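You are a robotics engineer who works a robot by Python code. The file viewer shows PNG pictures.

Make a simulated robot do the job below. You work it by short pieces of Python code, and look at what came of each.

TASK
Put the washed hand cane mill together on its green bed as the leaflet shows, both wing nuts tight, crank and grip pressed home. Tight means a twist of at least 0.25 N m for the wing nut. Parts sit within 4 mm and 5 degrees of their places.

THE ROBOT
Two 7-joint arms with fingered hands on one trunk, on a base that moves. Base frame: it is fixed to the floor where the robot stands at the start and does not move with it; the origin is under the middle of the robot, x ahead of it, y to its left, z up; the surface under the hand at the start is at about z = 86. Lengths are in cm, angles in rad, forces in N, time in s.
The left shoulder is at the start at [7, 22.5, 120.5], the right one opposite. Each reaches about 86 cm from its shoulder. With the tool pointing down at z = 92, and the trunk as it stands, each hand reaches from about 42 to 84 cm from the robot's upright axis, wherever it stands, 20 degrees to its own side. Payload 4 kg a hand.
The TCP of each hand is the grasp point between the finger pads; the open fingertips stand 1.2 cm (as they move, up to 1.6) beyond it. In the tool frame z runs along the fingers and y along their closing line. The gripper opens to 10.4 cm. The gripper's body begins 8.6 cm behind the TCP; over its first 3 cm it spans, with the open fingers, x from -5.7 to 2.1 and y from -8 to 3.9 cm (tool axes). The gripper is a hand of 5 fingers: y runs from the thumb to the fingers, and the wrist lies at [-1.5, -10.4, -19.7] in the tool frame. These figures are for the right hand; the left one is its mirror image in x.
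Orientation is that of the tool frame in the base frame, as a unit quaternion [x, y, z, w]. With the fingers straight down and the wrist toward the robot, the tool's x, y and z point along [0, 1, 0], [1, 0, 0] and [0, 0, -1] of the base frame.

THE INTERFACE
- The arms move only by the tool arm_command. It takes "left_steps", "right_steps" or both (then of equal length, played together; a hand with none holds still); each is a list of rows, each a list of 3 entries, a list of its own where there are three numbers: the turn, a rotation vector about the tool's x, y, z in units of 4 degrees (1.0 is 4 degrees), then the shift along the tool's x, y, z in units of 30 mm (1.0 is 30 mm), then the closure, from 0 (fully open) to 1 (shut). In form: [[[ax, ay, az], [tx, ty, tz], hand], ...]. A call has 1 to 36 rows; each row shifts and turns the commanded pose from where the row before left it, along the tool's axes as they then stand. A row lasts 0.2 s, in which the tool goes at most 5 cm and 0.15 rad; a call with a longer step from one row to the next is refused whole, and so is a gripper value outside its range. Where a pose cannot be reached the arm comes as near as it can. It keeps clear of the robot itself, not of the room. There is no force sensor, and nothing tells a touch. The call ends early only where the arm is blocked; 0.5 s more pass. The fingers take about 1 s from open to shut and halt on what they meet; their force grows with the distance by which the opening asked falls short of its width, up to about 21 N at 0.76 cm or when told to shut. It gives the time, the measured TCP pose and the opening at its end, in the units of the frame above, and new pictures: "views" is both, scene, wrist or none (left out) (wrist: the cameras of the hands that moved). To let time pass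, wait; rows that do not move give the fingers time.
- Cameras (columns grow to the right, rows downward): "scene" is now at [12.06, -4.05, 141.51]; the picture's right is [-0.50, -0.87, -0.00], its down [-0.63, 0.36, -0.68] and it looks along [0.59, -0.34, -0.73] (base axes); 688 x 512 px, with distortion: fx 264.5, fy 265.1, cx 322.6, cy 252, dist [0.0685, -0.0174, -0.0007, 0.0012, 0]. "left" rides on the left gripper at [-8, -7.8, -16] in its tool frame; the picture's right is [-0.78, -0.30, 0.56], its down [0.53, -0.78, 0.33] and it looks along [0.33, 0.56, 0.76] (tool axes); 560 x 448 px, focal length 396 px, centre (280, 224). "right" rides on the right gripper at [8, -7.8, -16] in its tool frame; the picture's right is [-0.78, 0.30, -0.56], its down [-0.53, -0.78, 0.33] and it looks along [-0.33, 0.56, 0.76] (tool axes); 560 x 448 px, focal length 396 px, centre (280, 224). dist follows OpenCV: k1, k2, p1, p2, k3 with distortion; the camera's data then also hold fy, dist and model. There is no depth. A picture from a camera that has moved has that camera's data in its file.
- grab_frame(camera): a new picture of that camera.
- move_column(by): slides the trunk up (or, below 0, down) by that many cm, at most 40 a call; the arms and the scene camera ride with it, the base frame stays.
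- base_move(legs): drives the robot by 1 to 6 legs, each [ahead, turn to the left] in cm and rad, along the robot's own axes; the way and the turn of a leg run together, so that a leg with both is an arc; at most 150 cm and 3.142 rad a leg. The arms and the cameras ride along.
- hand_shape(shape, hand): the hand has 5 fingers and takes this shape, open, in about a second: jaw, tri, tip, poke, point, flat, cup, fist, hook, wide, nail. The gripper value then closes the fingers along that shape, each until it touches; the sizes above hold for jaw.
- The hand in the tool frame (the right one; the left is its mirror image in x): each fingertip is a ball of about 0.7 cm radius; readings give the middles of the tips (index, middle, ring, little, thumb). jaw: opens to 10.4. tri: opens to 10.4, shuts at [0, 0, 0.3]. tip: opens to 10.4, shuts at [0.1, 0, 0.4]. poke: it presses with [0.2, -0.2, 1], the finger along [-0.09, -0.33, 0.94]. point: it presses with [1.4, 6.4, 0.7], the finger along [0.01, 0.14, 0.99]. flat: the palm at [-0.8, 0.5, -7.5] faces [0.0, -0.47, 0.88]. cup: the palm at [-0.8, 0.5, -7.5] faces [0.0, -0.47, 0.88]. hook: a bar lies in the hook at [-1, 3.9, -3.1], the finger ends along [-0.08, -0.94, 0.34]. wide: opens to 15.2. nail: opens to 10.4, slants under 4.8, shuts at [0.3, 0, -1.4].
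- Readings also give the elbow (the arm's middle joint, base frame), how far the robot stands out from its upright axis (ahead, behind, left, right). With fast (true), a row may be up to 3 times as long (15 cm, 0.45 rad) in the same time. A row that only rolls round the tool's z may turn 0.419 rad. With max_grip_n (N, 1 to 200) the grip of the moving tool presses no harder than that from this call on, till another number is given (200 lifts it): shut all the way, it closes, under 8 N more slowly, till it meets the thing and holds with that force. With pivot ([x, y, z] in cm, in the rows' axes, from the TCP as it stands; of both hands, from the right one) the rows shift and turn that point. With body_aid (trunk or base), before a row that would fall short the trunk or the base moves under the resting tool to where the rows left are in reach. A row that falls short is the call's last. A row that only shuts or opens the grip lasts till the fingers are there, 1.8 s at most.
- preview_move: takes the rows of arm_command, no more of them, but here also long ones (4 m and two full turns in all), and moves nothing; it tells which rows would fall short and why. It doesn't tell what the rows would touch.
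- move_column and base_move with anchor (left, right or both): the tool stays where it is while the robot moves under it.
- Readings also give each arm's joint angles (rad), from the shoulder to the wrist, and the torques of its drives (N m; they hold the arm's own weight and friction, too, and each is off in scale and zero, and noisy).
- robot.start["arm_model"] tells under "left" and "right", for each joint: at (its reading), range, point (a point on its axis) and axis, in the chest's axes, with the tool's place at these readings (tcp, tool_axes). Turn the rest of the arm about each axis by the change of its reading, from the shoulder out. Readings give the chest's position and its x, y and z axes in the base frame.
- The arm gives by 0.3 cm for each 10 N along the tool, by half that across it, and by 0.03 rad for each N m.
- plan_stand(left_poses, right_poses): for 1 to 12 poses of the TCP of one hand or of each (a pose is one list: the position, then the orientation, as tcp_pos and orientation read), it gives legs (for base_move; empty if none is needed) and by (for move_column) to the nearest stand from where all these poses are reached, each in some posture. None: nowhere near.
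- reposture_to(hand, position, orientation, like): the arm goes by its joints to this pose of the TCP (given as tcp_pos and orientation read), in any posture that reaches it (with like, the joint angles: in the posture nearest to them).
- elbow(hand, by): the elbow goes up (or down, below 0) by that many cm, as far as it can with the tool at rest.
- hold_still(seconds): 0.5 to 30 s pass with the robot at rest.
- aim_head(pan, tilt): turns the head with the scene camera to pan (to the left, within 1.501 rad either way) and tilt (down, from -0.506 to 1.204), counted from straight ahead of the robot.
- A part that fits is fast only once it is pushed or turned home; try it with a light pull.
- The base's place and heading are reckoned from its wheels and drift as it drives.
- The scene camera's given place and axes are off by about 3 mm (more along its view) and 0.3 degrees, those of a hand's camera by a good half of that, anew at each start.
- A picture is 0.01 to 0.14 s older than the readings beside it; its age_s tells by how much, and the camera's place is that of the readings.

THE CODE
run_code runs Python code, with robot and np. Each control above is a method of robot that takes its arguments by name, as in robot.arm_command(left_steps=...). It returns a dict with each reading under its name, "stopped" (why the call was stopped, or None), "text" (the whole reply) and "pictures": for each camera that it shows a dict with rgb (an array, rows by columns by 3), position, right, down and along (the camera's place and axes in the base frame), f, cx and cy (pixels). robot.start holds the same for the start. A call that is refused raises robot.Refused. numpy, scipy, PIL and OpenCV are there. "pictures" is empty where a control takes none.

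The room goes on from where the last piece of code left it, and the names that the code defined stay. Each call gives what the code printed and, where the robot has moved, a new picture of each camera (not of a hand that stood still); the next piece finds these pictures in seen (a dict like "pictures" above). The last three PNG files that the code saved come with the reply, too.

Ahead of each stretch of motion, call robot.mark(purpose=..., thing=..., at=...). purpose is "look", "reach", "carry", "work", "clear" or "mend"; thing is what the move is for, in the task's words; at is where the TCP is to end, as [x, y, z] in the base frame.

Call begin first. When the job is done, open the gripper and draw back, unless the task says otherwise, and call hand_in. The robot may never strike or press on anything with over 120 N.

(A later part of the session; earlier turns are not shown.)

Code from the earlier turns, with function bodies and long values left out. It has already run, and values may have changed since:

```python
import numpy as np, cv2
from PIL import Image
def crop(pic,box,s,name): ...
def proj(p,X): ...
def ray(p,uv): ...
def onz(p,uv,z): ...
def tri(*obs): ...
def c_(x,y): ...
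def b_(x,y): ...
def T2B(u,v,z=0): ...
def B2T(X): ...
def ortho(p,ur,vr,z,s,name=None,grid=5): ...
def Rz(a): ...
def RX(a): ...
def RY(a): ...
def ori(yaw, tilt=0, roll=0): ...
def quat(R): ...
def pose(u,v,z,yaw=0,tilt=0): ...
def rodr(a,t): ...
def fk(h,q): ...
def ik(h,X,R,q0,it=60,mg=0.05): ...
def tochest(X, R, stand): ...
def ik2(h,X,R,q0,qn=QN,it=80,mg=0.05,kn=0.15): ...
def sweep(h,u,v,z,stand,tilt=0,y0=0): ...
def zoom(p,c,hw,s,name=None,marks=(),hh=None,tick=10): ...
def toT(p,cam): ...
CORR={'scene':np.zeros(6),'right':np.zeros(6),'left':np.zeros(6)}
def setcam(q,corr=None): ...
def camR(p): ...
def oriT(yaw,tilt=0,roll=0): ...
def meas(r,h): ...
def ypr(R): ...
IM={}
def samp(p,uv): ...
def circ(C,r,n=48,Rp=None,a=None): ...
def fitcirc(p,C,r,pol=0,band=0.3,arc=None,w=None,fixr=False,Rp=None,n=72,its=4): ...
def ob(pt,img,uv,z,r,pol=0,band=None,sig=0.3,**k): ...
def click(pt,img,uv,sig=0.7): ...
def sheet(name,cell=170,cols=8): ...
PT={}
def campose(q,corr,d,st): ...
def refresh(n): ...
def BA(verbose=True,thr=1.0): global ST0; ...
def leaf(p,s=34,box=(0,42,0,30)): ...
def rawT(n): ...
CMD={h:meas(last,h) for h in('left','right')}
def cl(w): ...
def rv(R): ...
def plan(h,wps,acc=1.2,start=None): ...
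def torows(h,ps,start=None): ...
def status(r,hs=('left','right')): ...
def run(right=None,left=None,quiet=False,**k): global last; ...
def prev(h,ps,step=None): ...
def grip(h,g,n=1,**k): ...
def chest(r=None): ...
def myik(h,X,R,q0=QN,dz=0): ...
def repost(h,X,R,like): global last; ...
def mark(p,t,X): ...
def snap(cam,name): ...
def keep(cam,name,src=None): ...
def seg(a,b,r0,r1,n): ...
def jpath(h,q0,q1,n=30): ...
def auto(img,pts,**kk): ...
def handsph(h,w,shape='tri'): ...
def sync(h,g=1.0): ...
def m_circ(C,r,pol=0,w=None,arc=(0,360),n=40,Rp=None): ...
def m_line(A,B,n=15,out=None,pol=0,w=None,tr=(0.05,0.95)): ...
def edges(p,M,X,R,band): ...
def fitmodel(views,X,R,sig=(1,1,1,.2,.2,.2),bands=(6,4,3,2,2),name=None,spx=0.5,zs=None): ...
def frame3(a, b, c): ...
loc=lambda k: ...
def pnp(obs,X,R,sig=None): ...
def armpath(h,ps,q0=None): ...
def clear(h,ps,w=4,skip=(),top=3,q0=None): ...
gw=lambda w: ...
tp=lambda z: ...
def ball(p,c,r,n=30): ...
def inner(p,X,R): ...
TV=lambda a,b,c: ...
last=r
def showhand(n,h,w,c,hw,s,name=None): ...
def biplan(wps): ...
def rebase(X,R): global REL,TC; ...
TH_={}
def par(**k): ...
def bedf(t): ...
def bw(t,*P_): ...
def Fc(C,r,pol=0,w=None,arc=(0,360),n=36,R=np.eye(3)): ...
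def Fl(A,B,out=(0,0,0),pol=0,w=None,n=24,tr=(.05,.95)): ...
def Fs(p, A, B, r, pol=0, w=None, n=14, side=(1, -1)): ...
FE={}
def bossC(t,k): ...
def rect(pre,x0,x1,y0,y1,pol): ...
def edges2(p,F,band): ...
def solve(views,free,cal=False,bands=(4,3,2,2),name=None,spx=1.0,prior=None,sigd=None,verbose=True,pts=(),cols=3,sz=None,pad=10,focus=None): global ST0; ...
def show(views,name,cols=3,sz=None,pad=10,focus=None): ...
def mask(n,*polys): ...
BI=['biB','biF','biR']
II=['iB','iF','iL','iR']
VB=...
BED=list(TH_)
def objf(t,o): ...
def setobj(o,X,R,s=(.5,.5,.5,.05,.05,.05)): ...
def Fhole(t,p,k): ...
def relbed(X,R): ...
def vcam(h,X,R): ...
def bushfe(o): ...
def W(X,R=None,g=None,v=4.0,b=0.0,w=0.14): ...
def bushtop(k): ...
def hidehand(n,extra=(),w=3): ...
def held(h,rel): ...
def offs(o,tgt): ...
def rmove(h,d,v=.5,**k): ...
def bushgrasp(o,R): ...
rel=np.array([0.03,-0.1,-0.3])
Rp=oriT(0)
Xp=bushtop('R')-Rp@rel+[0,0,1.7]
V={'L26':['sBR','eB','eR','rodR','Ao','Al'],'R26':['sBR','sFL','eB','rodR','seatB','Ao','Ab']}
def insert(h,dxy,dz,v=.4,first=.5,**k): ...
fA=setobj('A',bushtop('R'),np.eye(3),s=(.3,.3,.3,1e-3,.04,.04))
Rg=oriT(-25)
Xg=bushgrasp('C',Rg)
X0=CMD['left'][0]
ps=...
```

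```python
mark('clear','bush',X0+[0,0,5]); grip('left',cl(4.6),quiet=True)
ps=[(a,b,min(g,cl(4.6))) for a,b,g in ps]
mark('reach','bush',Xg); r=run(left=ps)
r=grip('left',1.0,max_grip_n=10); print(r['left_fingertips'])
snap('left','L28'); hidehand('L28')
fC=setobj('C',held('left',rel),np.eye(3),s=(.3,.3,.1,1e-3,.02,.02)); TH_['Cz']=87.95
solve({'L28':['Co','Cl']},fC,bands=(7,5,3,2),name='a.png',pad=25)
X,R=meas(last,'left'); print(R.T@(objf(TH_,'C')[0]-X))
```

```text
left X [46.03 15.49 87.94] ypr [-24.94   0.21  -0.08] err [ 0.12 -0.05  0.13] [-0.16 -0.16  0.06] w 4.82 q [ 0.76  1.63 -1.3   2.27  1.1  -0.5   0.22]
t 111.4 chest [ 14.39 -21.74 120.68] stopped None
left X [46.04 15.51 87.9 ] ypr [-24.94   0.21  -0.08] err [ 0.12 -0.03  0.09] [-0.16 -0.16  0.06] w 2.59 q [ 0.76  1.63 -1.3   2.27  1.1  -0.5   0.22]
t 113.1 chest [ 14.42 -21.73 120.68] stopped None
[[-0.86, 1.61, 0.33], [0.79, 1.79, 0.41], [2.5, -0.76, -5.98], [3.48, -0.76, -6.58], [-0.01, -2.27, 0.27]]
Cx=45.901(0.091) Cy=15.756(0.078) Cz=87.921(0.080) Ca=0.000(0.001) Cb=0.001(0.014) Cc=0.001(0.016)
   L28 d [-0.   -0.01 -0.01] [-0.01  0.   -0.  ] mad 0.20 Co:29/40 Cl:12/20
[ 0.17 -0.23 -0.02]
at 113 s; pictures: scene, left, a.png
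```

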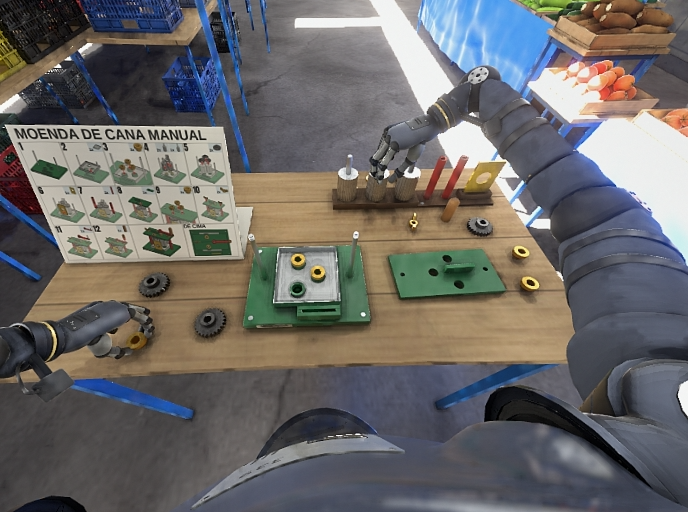

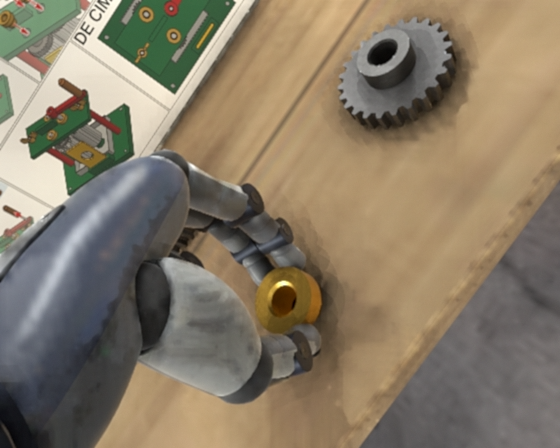

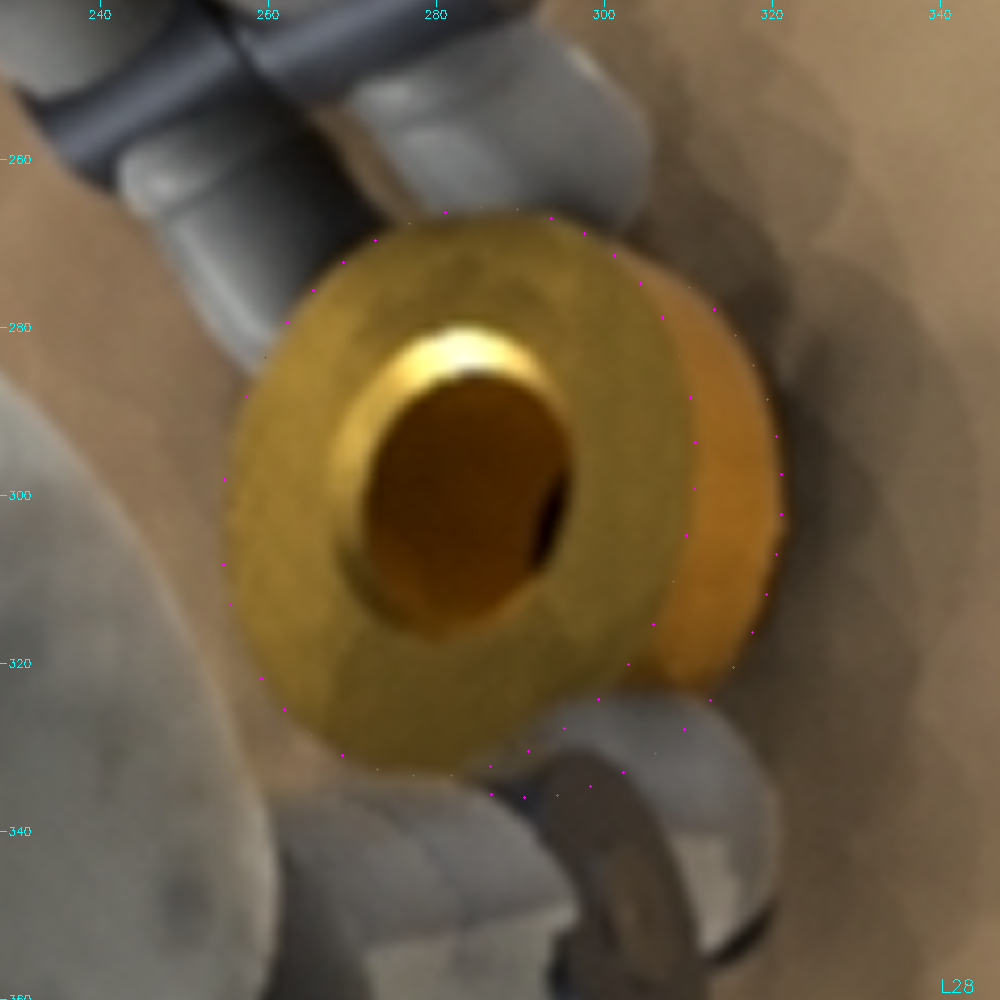

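```python
rel=np.array([0.08,-0.25,-0.12])
Rp=oriT(-15); Xp=bushtop('F')-Rp@rel+[0,0,1.7]
ps=plan('left',[W(CMD['left'][0]+[.3,-.3,5],v=2.5,b=3),W([51,1.5,95],oriT(-18,-3),b=6),W([51,-14.5,95],oriT(-15,-2),b=3),W(Xp+[0,0,2.2],Rp,v=2.5,b=1.5),W(Xp,Rp,v=1.2)])
print(clear('left',ps,3))
mark('carry','bush',Xp-[0,0,1.7]); r=run(left=ps)
snap('left','L29'); snap('right','R29'); hidehand('L29')
fC=setobj('C',held('left',rel),np.eye(3),s=(.3,.3,.3,1e-3,.04,.04))
V={'L29':['sBR','eB','eR','rodR','seatR','iB','iF','iR','iL','Co','Cl'],'R29':['sBR','sFL','eB','rodR','seatB','seatR','Co','Cb']}
solve(V,fC,bands=(6,4,3,2,2),name='a.png',focus=['Co','Cb'],pad=28); offs('C',bossC(TH_,'F'))
```

```text
([('rodL', (2.3, 12, [4, 2, -8])), ('rodR', (8.7, 14, [-1, 4, -3])), ('leaflet', (14.2, 6, [1, 4, -3]))], 'IK ok', [1.0, 0.43, -1.35, 2.18, 0.53, -1.57, 1.13], 'elbow', [41.0, 18.0, 104.0])
left X [ 55.96 -16.08  91.98] ypr [-15.13  -0.1    0.05] err [-0.02  0.    0.09] [ 0.07  0.09 -0.13] w 2.47 q [ 1.04  0.44 -1.38  2.19  0.55 -1.55  1.16]
t 116.5 chest [ 14.62 -21.77 120.57] stopped None
Cx=55.771(0.022) Cy=-15.876(0.021) Cz=92.085(0.029) Ca=0.000(0.001) Cb=0.005(0.015) Cc=-0.019(0.013)
   L29 d [ 0.07  0.05 -0.05] [ 0.01  0.06 -0.17] mad 0.40 sBR:20/20 eB:8/40 eR:12/30 rodR:11/28 seatR:15/30 iB:16/16 iF:16/16 iR:5/5 iL:0/5 Co:28/40 Cl:10/20
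   R29 d [-0.03 -0.08 -0.02] [-0.1   0.01 -0.05] mad 0.23 sBR:20/20 sFL:10/20 eB:40/40 rodR:28/28 seatB:27/30 seatR:29/30 Co:27/40 Cb:9/10
top [0.01 0.07 2.77] bottom [-0.    0.03  0.64] tilt [ 0.31 -1.1 ]
at 117 s; pictures: scene, left, a.png
```

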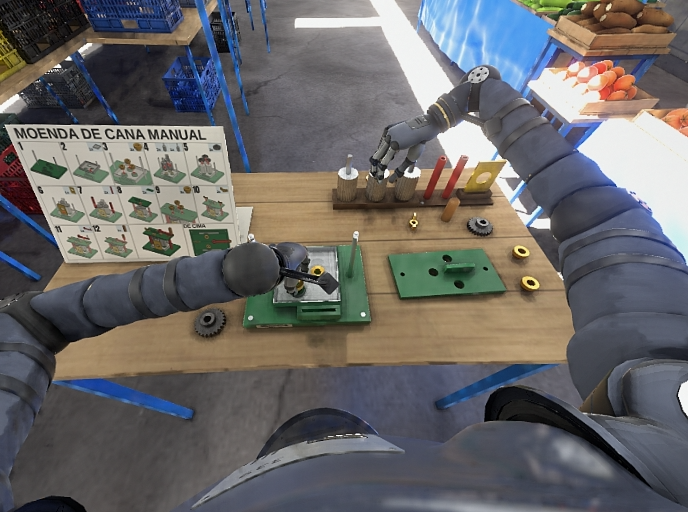

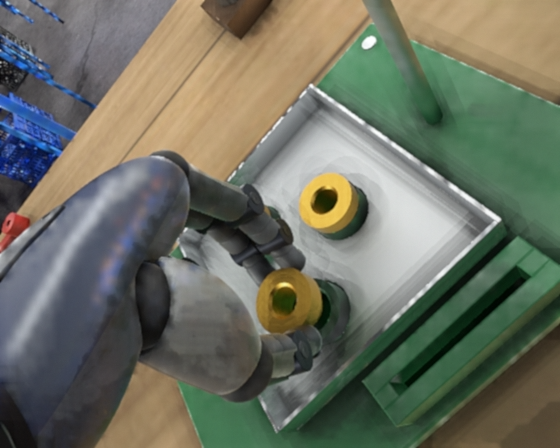

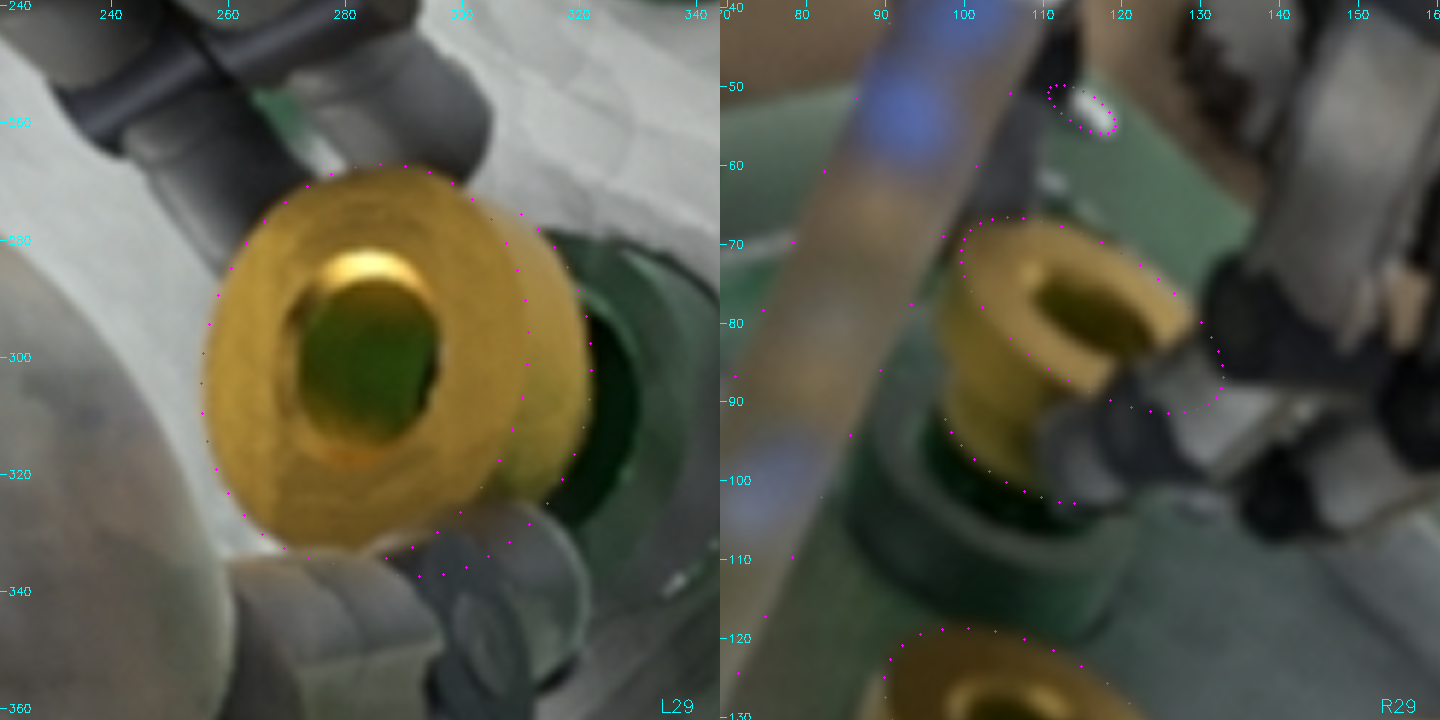

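```python
r=insert('left',(0,-.04),1.82)
snap('left','L30'); snap('right','R30'); hidehand('L30')
fC=setobj('C',bushtop('F'),np.eye(3),s=(.3,.3,.3,1e-3,.04,.04))
solve({'L30':['sBR','eB','eR','rodR','seatR','iB','iF','Co','Cl'],'R30':['sBR','sFL','eB','rodR','seatB','seatR','Co']},fC,bands=(5,4,3,2),name='a.png',focus=['Co'],pad=22,verbose=False); offs('C',bossC(TH_,'F'))
T=[zoom(IM['R9'],(385,415),55,6.4,hh=40)[:500,:700],zoom(IM['L2'],(500,160),55,6.4,hh=40)[:500,:700]]
Image.fromarray(np.hstack(T)).save('b.png')
Image.fromarray(leaf(IM['L3'],90,(24,42,3,12))).save('c.png')
```

```text
left X [ 55.98 -16.16  90.24] ypr [-15.13  -0.     0.  ] err [ 0.   -0.03  0.17] [ 0.    0.   -0.13] w 2.48 q [ 1.01  0.44 -1.4   2.17  0.5  -1.52  1.15]
t 117.8 chest [ 14.62 -21.77 120.57] stopped None
top [ 0.05 -0.01  0.99] bottom [ 0.05  0.   -1.14] tilt [-0.04  0.31]
at 118 s; pictures: scene, left, a.png, b.png, c.png
```

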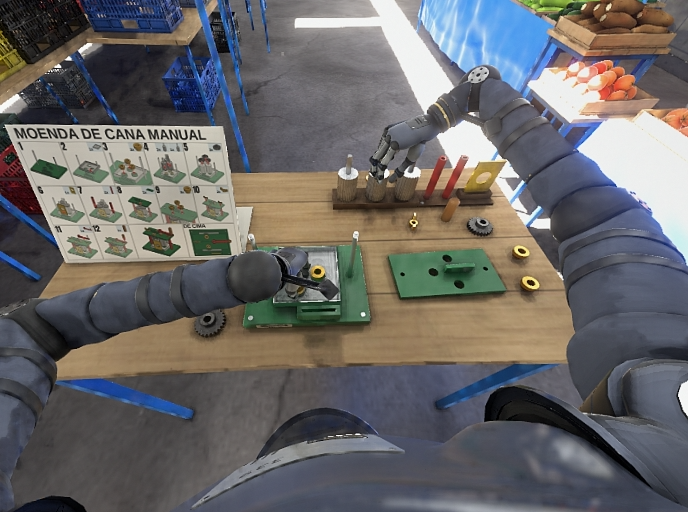

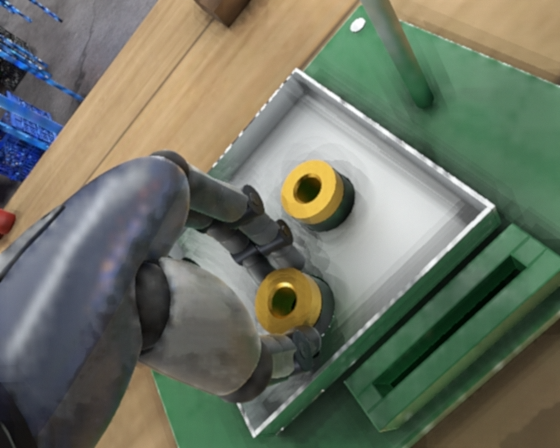

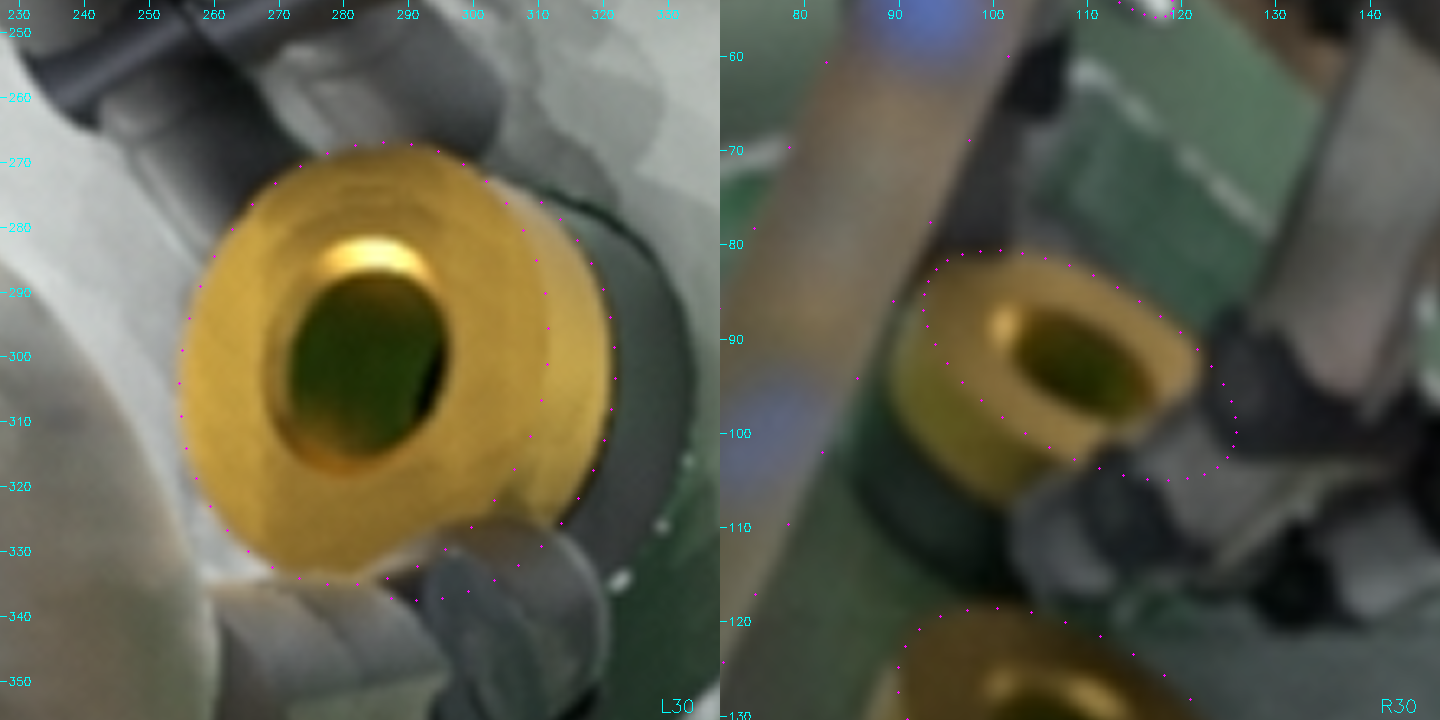

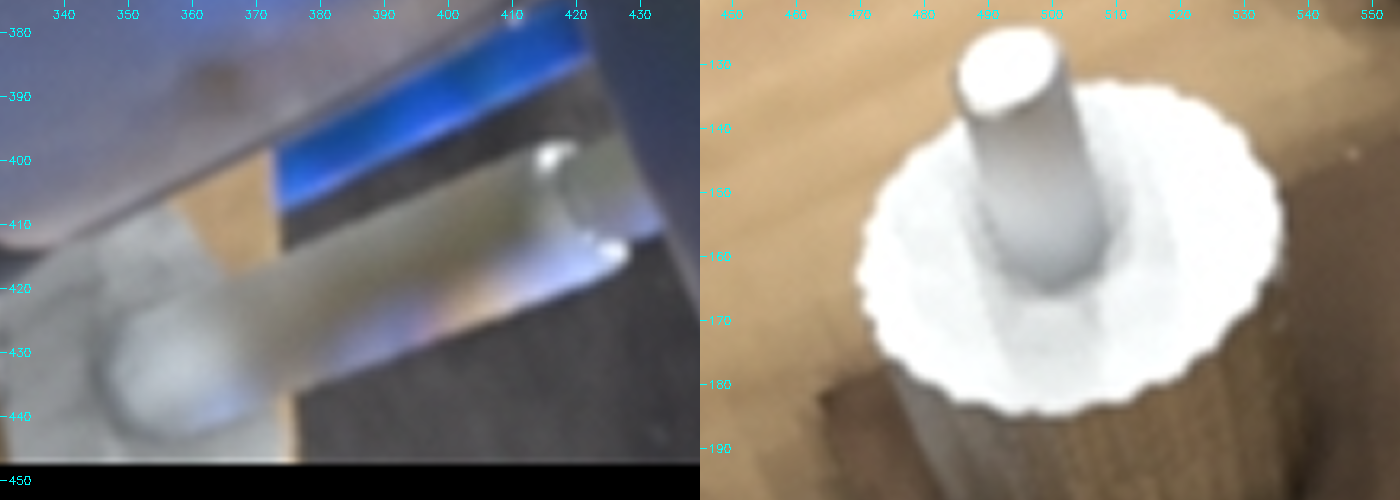

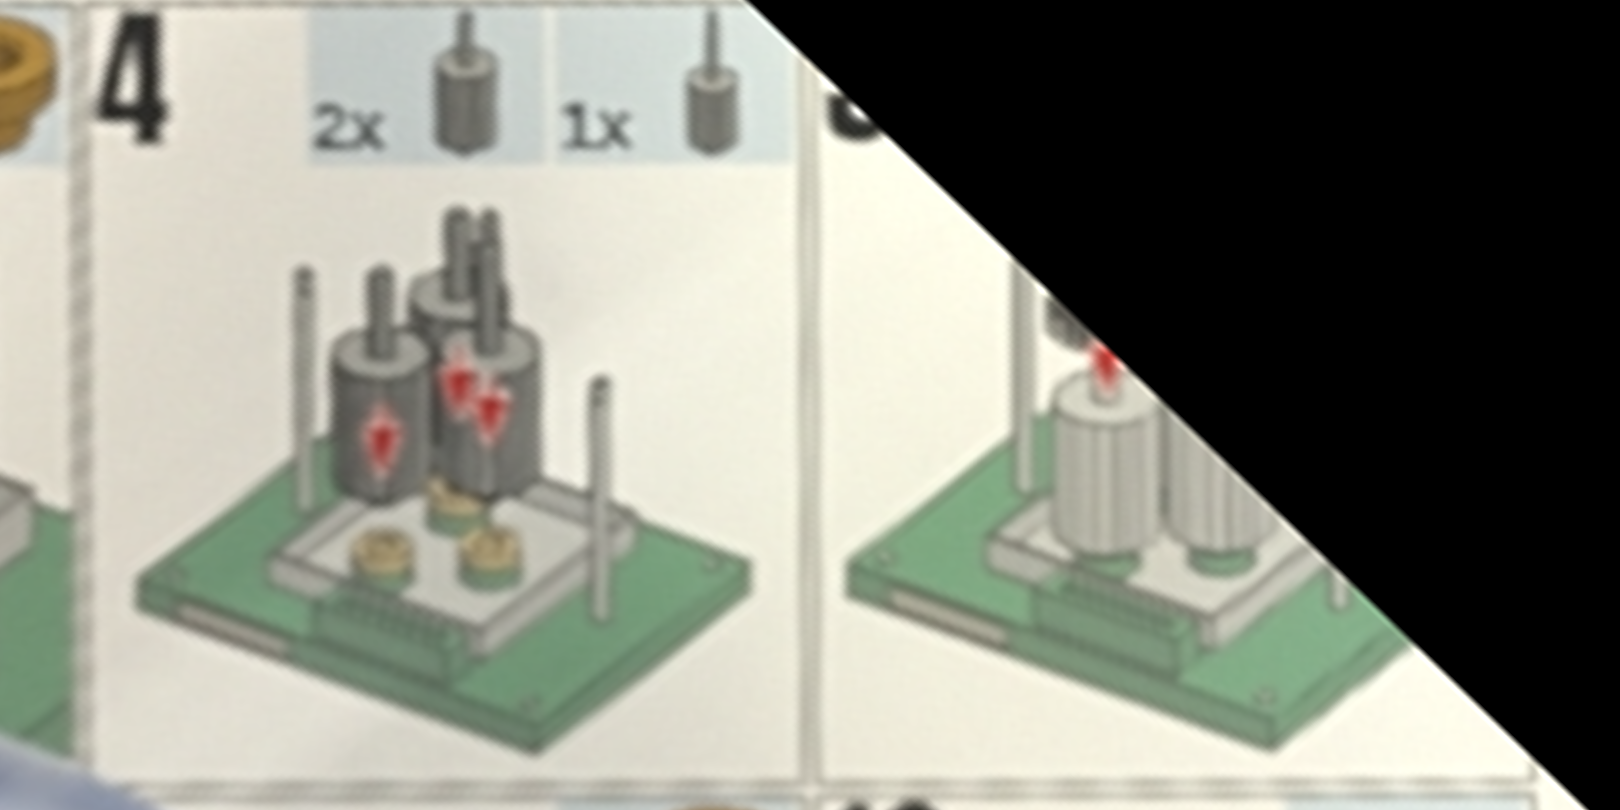

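```python
T=[]
for n,l in(('R15','L15'),('R23','L23')):
    X,R=IM[l]['tool']; p=IM[n]; ax=[X+R@np.array([0,0,-z]) for z in range(0,11)]
    T.append(zoom(p,proj(p,ax[4]),70,5,marks=list(proj(p,ax))))
Image.fromarray(np.hstack(T)).save('a.png')
BA([])
for k in('r1','r2','r3','r1t','r2t','r3t','sl1','sl2','grip','gC','gA','gB','n1','D','E','p1','p2','p3','pl','pr','bB','bR','bF'): print(k,PT[k])
print(bossC(TH_,'B'),bossC(TH_,'R'),bossC(TH_,'F'))
```

```text
rms 0.4
scene [-0.03  0.26 -0.85] [ 0.32 -0.14 -0.06] +- [0.12 0.15 0.14] [0.12 0.1  0.1 ]
right [ 0.06 -0.16  0.06] [ 0.17 -0.03  0.  ] +- [0.09 0.08 0.11] [0.09 0.09 0.09]
left [ 0.21 -0.02 -0.04] [ 0.11 -0.21 -0.11] +- [0.09 0.1  0.11] [0.12 0.12 0.1 ]
r1 [ 87.43 -29.43  96.12]
r2 [ 87.5  -37.94  96.12]
r3 [ 87.55 -46.42  96.12]
r1t [ 87.35 -29.41 101.44]
r2t [ 87.29 -37.93 104.99]
r3t [ 87.48 -46.4  101.44]
sl1 [ 87.6  -53.85  99.85]
sl2 [ 87.62 -59.33  99.85]
grip [ 79.23 -57.11  92.83]
gC [ 75.51 -65.16  88.26]
gA [59.21 17.48 88.26]
gB [49.5   2.53 88.26]
n1 [ 76.93 -47.43  87.26]
D [ 65.64 -70.66  88.18]
E [ 56.8  -68.44  88.1 ]
p1 [ 60.62 -48.43  87.13]
p2 [ 64.6  -52.9   87.13]
p3 [ 57.2  -53.35  87.13]
pl [ 60.18 -40.99  87.13]
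pr [ 61.38 -60.91  87.13]
bB [ 63.06 -15.94  89.3 ]
bR [ 59.41 -20.68  89.31]
bF [ 55.64 -15.98  89.3 ]
[ 63.13 -15.88  89.31] [ 59.48 -20.59  89.31] [ 55.76 -15.94  89.31]
at 118 s; pictures: a.png
```

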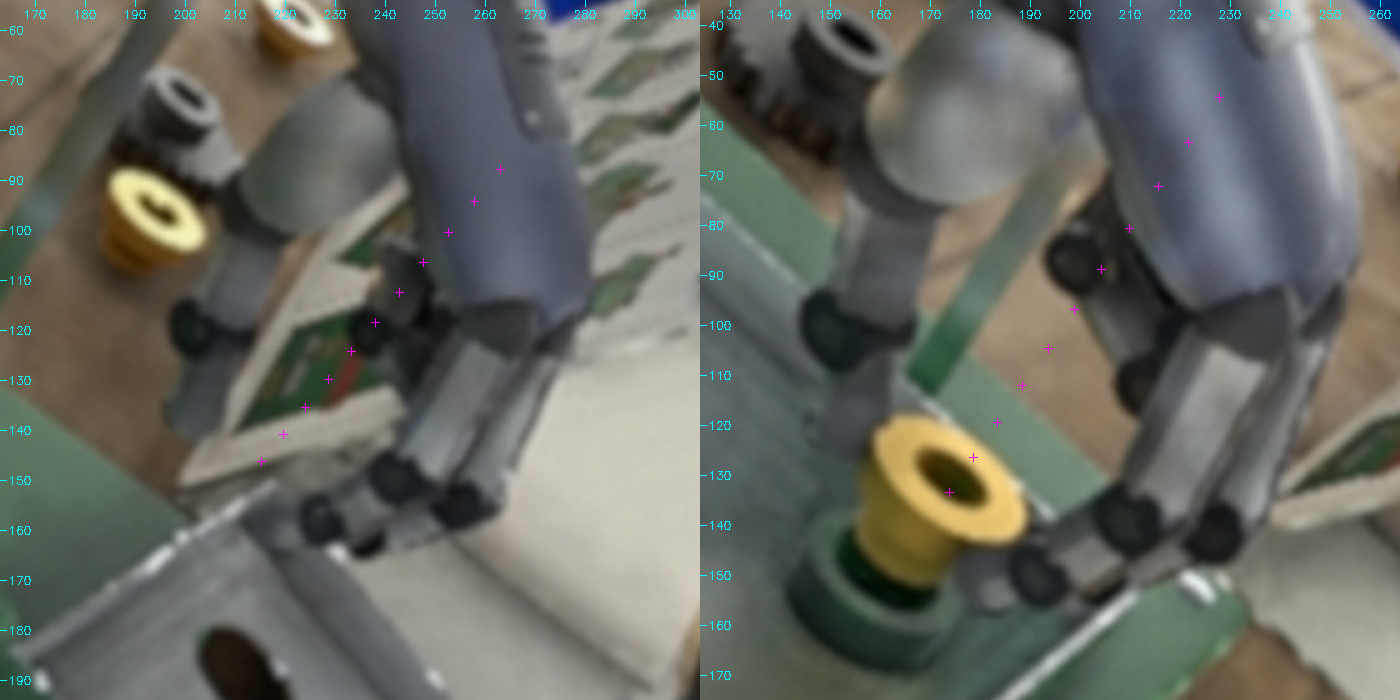

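```python
par(Rr=(2.75,.05),Rh=(8.0,.2),Rs=(.66,.05),Rl=(5.3,.2),RL=(8.85,.2),Rb=(1.7,.3))
def rollfe(o,long=False):
    def C(t,z): X,R=objf(t,o); return X+R[:,2]*z,R
    def near(t,p,z,r,half=75,n=20):
        c,R=C(t,z); d=R.T@(p['position']-c); a=np.degrees(np.arctan2(d[1],d[0])); return Fc(c,r,0,arc=(a-half,a+half),R=R,n=n)
    FE[o+'t']=lambda t,p:Fc(C(t,0)[0],t['Rr'],0,R=C(t,0)[1],n=48)
    FE[o+'s']=lambda t,p:Fs(p,C(t,-.6)[0],C(t,-t['Rh']+.5)[0],t['Rr'],n=16)
    FE[o+'l']=lambda t,p:near(t,p,-t['Rh'],t['Rr'])
    FE[o+'h']=lambda t,p:Fs(p,C(t,.8)[0],C(t,4.8)[0],t['Rs'],n=12)
    FE[o+'e']=lambda t,p:Fc(C(t,t['RL' if long else 'Rl'])[0],.5 if long else t['Rs']-.03,0,R=C(t,0)[1],n=16)
    FE[o+'u']=lambda t,p:Fs(p,C(t,-t['Rh']-.3)[0],C(t,-t['Rh']-t['Rb']+.3)[0],t['Rs'],n=6)
    FE[o+'v']=lambda t,p:near(t,p,-t['Rh']-t['Rb'],t['Rs']-.08,60,8)
for k in('r1','r2','r3'): rollfe(k,k=='r2'); setobj(k,PT[k]+[.07,.05,0],np.eye(3))
V={k:VB[k] for k in('R0','R9','S9','L18','L15')}
V['R21']=['sBR','sFL','eB','rodL','rodR','boB','boR','boF']+BI+['iB','iF']; V['S21']=['sFL','sFR','eB','eL','eR','rodL','rodR','r1t']+BI+II
V['S2']=VB['S2']+['r1t','r2t','r3t','r1e','r3e','r1h','r2h','r3h']; V['S0']=['sFL','sFR','sBL','sBR','rodL','rodR','r1t','r2t']+BI
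V['L20']=['sFL','kF','kR','iB','iF','iR','biR','biB','boB','boR']; V['R20']=['sBR','rodR','rodL','iF','iL','biR','biF','biB','boB','boR','boF']
V['L23']=['sBR','eB','boR','biR','boF','biF','rodL']; V['L24']=V['L23']; V['L26']=['sBR','eB','eR','rodR','biF','boF']; V['L29']=['sBR','eB','eR','rodR','iB','iF','iR']; V['L3']=['sBL','eB']; V['L21']=['sBL','eB']
V['R2']=['r1t','r2t','r3t','r2h','r3h','r3e','r1s','r2s','r3s']; V['L2']=['sBL','eB','r1t','r1e','r1h','r1s','r1l']; V['L10']=['r1s','r1l']
VCAL=V
solve(V,BED+['Rr','Rh','Rs','Rl']+[k+a for k in('r1','r2','r3') for a in 'xyz'],cal=True,bands=(4,3,2,2))
show({k:V[k] for k in('R2','L2','S2')},'a.png',focus=['r1t','r2t','r3t','r1s','r1e'],cols=2)
```

```text
scene [-0.13  0.14 -0.82] [ 0.38 -0.21  0.03] +- [0.12 0.14 0.14] [0.12 0.11 0.09]
right [ 0.07 -0.12  0.17] [ 0.09 -0.    0.02] +- [0.09 0.08 0.1 ] [0.08 0.07 0.07]
left [ 0.27 -0.03  0.03] [ 0.14 -0.02 -0.14] +- [0.08 0.08 0.09] [0.07 0.07 0.07]
bx=59.442(0.068) by=-18.149(0.065) bz=87.815(0.101) byaw=0.009(0.001) hx1=9.389(0.021) hx0=-11.100(0.500) hy=13.345(0.025) sx1=7.966(0.019) sx0=-9.671(0.025) sy=11.955(0.022) sz=0.276(0.021) bxx=3.684(0.009) by1=2.186(0.012) by2=-2.495(0.012) bh=1.499(0.024) ri=1.111(0.004) ro=1.695(0.005) ry=9.940(0.020) rr=0.471(0.004) kx0=-10.527(0.024) kx1=-8.369(0.024) ky0=-6.954(0.027) ky1=2.017(0.045) kz=2.353(0.031) ix0=-9.799(0.020) ix1=-9.131(0.019) iy0=-6.002(0.022) iy1=1.002(0.030) Rr=2.768(0.010) Rh=7.724(0.087) Rs=0.663(0.011) Rl=5.278(0.043) r1x=87.507(0.096) r1y=-29.383(0.074) r1z=96.106(0.129) r2x=87.549(0.117) r2y=-37.887(0.078) r2z=96.136(0.143) r3x=87.589(0.142) r3y=-46.363(0.085) r3z=96.177(0.165)
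   R0 d [ 0.02 -0.02 -0.01] [-0.01 -0.04  0.  ] mad 0.18 sBL:20/20 sBR:20/20 sFR:20/20 eB:40/40 eR:26/30 eL:24/30 rodL:26/28 rodR:27/28 biB:28/28 biF:26/28 biR:28/28 boB:28/28 boF:27/28 boR:28/28 kB:16/16 kF:16/16 kL:5/5 kR:5/5 iB:16/16 iF:16/16 iL:5/5 iR:5/5
   R9 d [0.05 0.01 0.  ] [ 0.11 -0.01  0.03] mad 0.24 sBL:18/20 sBR:20/20 sFL:13/20 biB:25/28 biF:22/28 boB:23/28 eL:23/30 eB:32/40 rodL:25/28 rodR:27/28 kB:15/16 kL:3/5 iB:14/16 iF:12/16 iL:5/5
   S9 d [-0.   -0.   -0.02] [-0.03 -0.01 -0.01] mad 0.18 sFL:20/20 sFR:20/20 eB:23/40 eL:29/30 eR:24/30 rodL:24/28 rodR:27/28 biB:28/28 biF:28/28 biR:28/28 iB:16/16 iF:16/16 iL:5/5 iR:5/5
   L18 d [ 0.   -0.04  0.01] [-0.    0.01  0.02] mad 0.22 sBL:20/20 biB:24/28 boB:24/28 eB:36/40 eL:7/30 rodL:3/28
   L15 d [0.03 0.03 0.06] [ 0.03 -0.   -0.04] mad 0.24 biB:21/28 boB:23/28 eB:16/40 rodL:13/28
   R21 d [-0.02 -0.06  0.  ] [-0.03  0.03 -0.08] mad 0.16 sBR:20/20 sFL:14/20 eB:40/40 rodL:22/28 rodR:23/28 boB:17/28 boR:21/28 boF:20/28 biB:24/28 biF:28/28 biR:28/28 iB:14/16 iF:13/16
   S21 d [-0.01 -0.01 -0.  ] [-0.   -0.01  0.01] mad 0.19 sFL:20/20 sFR:20/20 eB:20/40 eL:29/30 eR:26/30 rodL:22/28 rodR:17/28 r1t:48/48 biB:22/28 biF:28/28 biR:27/28 iB:16/16 iF:16/16 iL:5/5 iR:5/5
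   S2 d [-0.   -0.01  0.  ] [ 0.01 -0.01  0.  ] mad 0.13 sFL:20/20 sFR:20/20 eB:37/40 eL:29/30 eR:24/30 rodL:24/28 rodR:25/28 biB:28/28 biF:28/28 biR:28/28 iB:16/16 iF:16/16 iL:5/5 iR:5/5 r1t:48/48 r2t:47/48 r3t:47/48 r1e:16/16 r3e:16/16 r1h:20/24 r2h:17/24 r3h:16/24
   S0 d [0.   0.03 0.01] [ 0.06 -0.01  0.  ] mad 0.12 sFL:20/20 sFR:20/20 sBL:20/20 sBR:20/20 rodL:25/28 rodR:27/28 r1t:47/48 r2t:47/48 biB:22/28 biF:24/28 biR:28/28
   L20 d [-0.06 -0.05 -0.02] [0.   0.04 0.01] mad 0.29 sFL:14/20 kF:10/16 kR:3/5 iB:16/16 iF:16/16 iR:3/5 biR:21/28 biB:22/28 boB:23/28 boR:23/28
   R20 d [-0.02  0.07  0.03] [ 0.02 -0.03  0.05] mad 0.26 sBR:11/20 rodR:15/28 rodL:14/28 iF:13/16 iL:5/5 biR:16/28 biF:12/28 biB:18/28 boB:26/28 boR:25/28 boF:26/28
   L23 d [ 0.01 -0.02 -0.  ] [-0.01  0.   -0.01] mad 0.19 sBR:20/20 eB:24/40 boR:20/28 biR:28/28 boF:7/28 biF:6/28 rodL:12/28
   L24 d [ 0.    0.03 -0.  ] [ 0.03  0.01 -0.  ] mad 0.21 sBR:20/20 eB:23/40 boR:19/28 biR:24/28 boF:5/28 biF:2/28 rodL:6/28
   L26 d [0.01 0.04 0.02] [0.05 0.03 0.  ] mad 0.37 sBR:18/20 eB:7/40 eR:19/30 rodR:28/28 biF:18/28 boF:16/28
   L29 d [ 0.05  0.06 -0.02] [ 0.   -0.   -0.06] mad 0.19 sBR:20/20 eB:8/40 eR:16/30 rodR:13/28 iB:16/16 iF:16/16 iR:5/5
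   L3 d [ 0.05 -0.02 -0.03] [-0.03 -0.08  0.  ] mad 0.21 sBL:20/20 eB:16/40
   L21 d [-0.01 -0.01  0.01] [-0.    0.02  0.01] mad 0.11 sBL:20/20 eB:10/40
   R2 d [-0.02 -0.03 -0.01] [-0.07  0.05  0.  ] mad 0.21 r1t:45/48 r2t:44/48 r3t:44/48 r2h:19/24 r3h:23/24 r3e:16/16 r1s:20/32 r2s:14/32 r3s:14/32
   L2 d [-0.01 -0.04 -0.02] [-0.04 -0.04  0.03] mad 0.32 sBL:20/20 eB:30/40 r1t:41/48 r1e:15/16 r1h:17/24 r1s:19/32 r1l:15/20
   L10 d [-0.01  0.02  0.  ] [0.02 0.01 0.  ] mad 0.28 r1s:13/32 r1l:12/20
at 118 s; pictures: a.png
```

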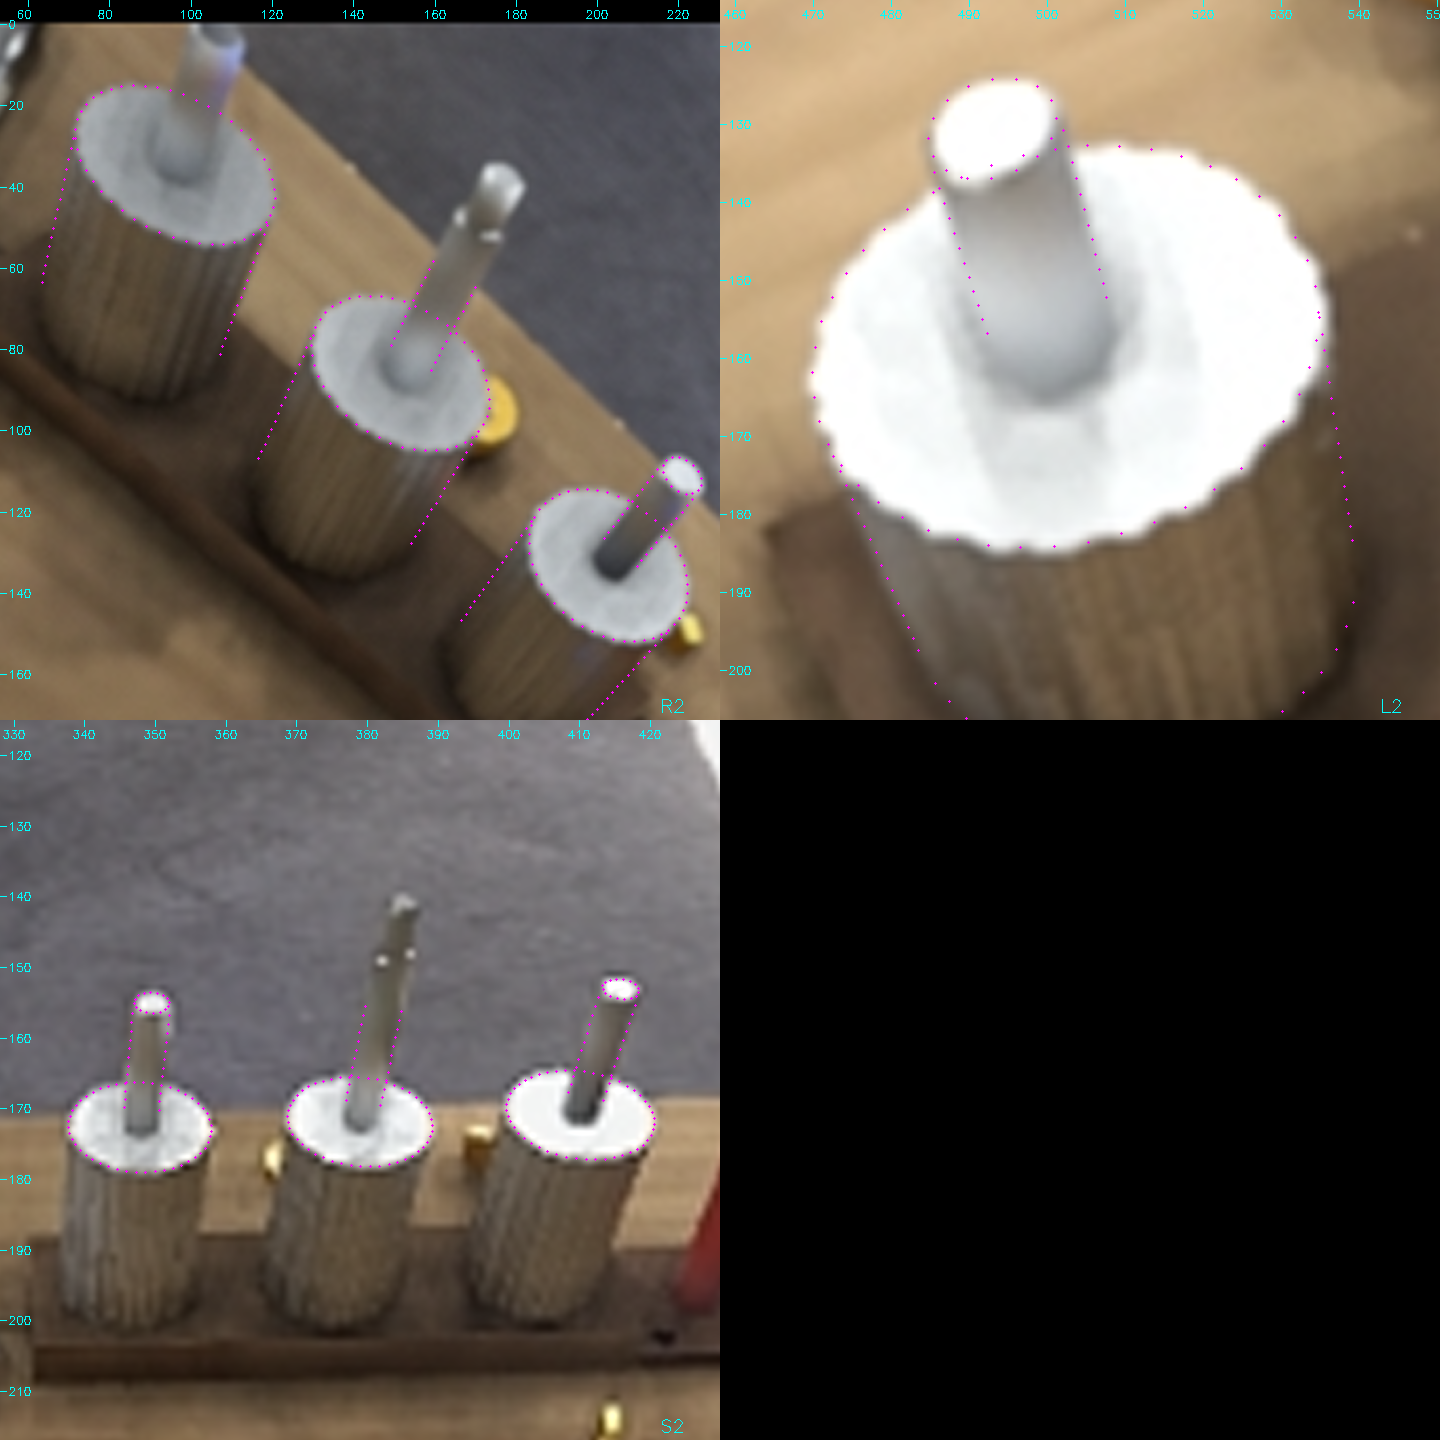

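```python
XLW,RLW=np.array([55,3,98.]),oriT(-50,25); vc=vcam('left',XLW,RLW); print(vc['position'],proj(vc,[bushtop(k)+[0,0,z] for k in 'BFR' for z in(0,10)]))
X0=CMD['left'][0]
psl=plan('left',[W(X0+[0,0,4],v=2,b=2),W([51,-13,95.5],oriT(-20,0),b=3),W([50.5,-1,96],oriT(-38,8),b=4),W(XLW,RLW)]); psl=[(a,b,cl(4.6)) for a,b,g in psl]
print(clear('left',psl,4.6)); prev('left',psl)
Rg=oriT(8); Xg=objf(TH_,'r1')[0]+0.08*Rg[:,1]+[0,0,-.7]
psr=plan('right',[W([80,-30,106.5],oriT(50,6),cl(6),b=4,w=.148),W(Xg+[0,0,10],Rg,cl(7.4),b=3,w=.148),W(Xg+[0,0,3],Rg,v=2.5)])
print(clear('right',psr,7.4,skip=['r1'])); prev('right',psr); print(clear('right',psr+[(Xg,Rg,0)],7.4,skip=['r1']))
```

```text
[ 39.95   8.4  109.12] [[377.54 159.71]
 [314.    73.84]
 [453.66 142.66]
 [389.38  35.25]
 [429.1  115.89]
 [371.21  21.22]]
([('rodL', (1.9, 2, [4, 2, -8])), ('rodR', (8.5, 0, [-1, 4, -3])), ('leaflet', (12.8, 10, [1, 3, 0]))], 'IK ok', [0.97, 1.39, -1.25, 2.2, 1.87, -0.4, -0.61], 'elbow', [19.0, 34.0, 117.0])
left 11 rows: ['every row is in reach']
([('r1t', (1.5, 16, [-3, 1, -4])), ('r2t', (2.9, 16, [-4, 0, -9])), ('r2', (5.4, 16, [-4, 2, -4]))], 'IK ok', [1.38, 0.59, -1.32, 1.31, 0.94, -1.19, 0.79], 'elbow', [56.0, -54.0, 116.0])
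right 17 rows: ['every row is in reach']
([('r1t', (0.8, 17, [0, 2, -8])), ('r2t', (1.9, 17, [-4, -1, -10])), ('r2', (2.8, 17, [-4, 2, -4]))], 'IK ok', [1.33, 0.58, -1.34, 1.3, 0.9, -1.13, 0.81], 'elbow', [56.0, -54.0, 114.0])
at 118 s; pictures: scene
```

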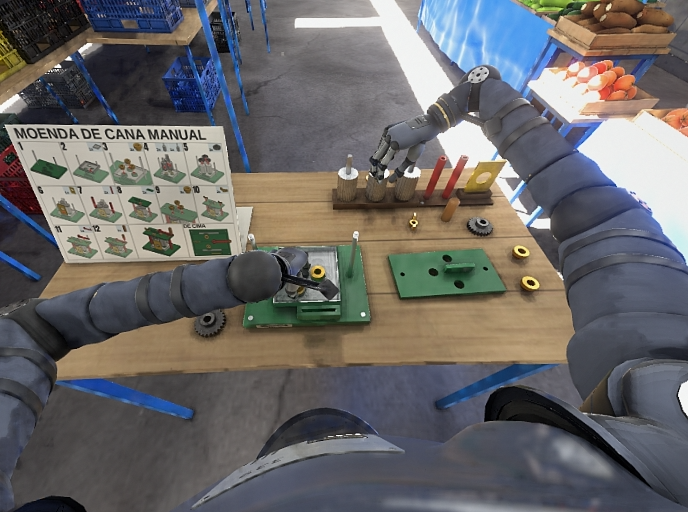

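```python
mark('clear','bush',XLW); grip('left',cl(4.6),quiet=True)
mark('reach','roller',Xg); r=run(right=psr,left=psl); print(r['right_fingertips'],r['right_joint torques'])
snap('right','R31'); snap('left','L31'); snap('scene','S31')
```

```text
right X [ 87.57 -29.26  98.48] ypr [ 8.03 -0.25  0.05] err [-0.01  0.11  0.07] [0.01 0.26 0.03] w 7.34 q [ 1.38  0.58 -1.3   1.3   0.94 -1.2   0.77]
left X [54.94  3.1  98.09] ypr [-49.9   25.07  -0.  ] err [-0.06  0.1   0.09] [-0.05 -0.04  0.09] w 4.62 q [ 0.98  1.39 -1.24  2.2   1.86 -0.41 -0.6 ]
t 124.0 chest [ 14.51 -21.7  120.14] stopped None
[[0.89, 4.4, 0.38], [-0.76, 4.36, 0.39], [-2.46, -0.75, -5.57], [-3.58, -0.89, -6.12], [-0.02, -4.5, 0.29]] [19.24, 0.71, 7.87, 0.81, -0.33, 0.42, -0.01]
at 124 s; pictures: scene, right, left
```

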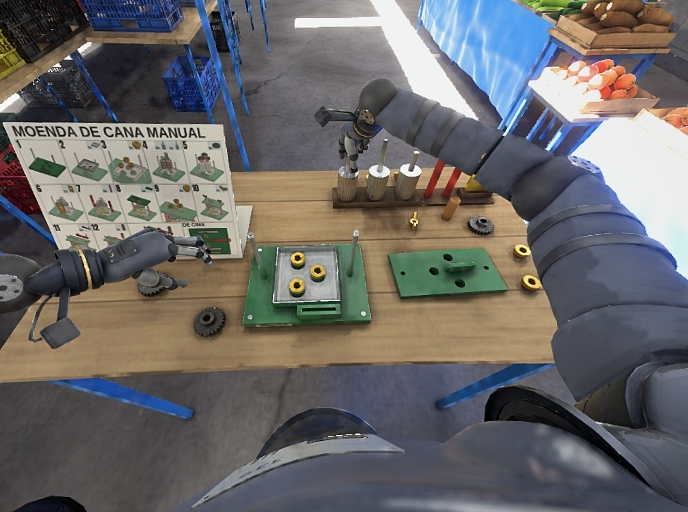

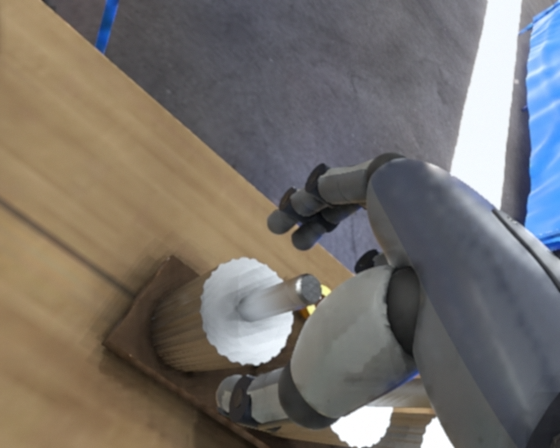

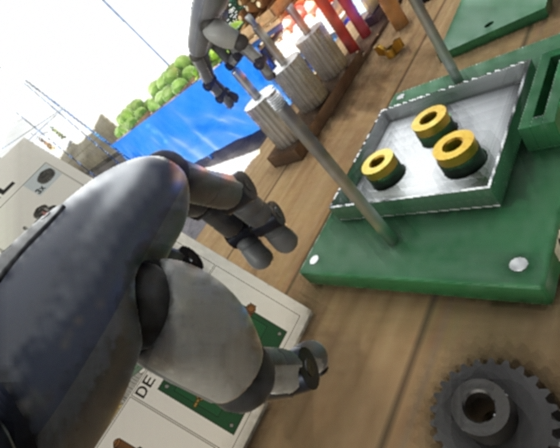

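```python
FE['seatF']=lambda t,p:Fc(bossC(t,'F')+[0,0,1.0],t['fr'],0,n=30)
LB=['sBL','sFL','rodL','rodR','seatB','seatR','seatF','iB','iF']
f1=setobj('r1',*objf(TH_,'r1'),s=(.2,.2,.1,1e-3,.005,.005))
solve({'R31':['r1t','r1h','r1e','r1s','r1l'],'L31':LB+['r1s','r1l']},f1,bands=(4,3,2,2),name='a.png',pad=20)
X,R=meas(last,'right'); print('roller in tool (by camera)',R.T@(objf(TH_,'r1')[0]-X)+ (R.T@(IM['R31']['pos0']+IM['R31']['R0'].T@CORR['right'][:3]-IM['R31']['position'])))
```

```text
r1x=87.463(0.064) r1y=-29.407(0.055) r1z=96.089(0.053) r1a=-0.000(0.001) r1b=-0.001(0.003) r1c=-0.001(0.003)
   R31 d [-0.03  0.1   0.02] [0.08 0.03 0.  ] mad 0.63 r1t:30/48 r1h:12/24 r1e:3/16 r1s:23/32 r1l:9/20
   L31 d [ 0.06  0.03 -0.05] [0.04 0.11 0.04] mad 0.32 sBL:20/20 sFL:20/20 rodL:26/28 rodR:16/28 seatB:30/30 seatR:26/30 seatF:27/30 iB:16/16 iF:13/16 r1s:24/32 r1l:6/20
roller in tool (by camera) [-0.09 -0.04  2.33]
at 124 s; pictures: a.png
```

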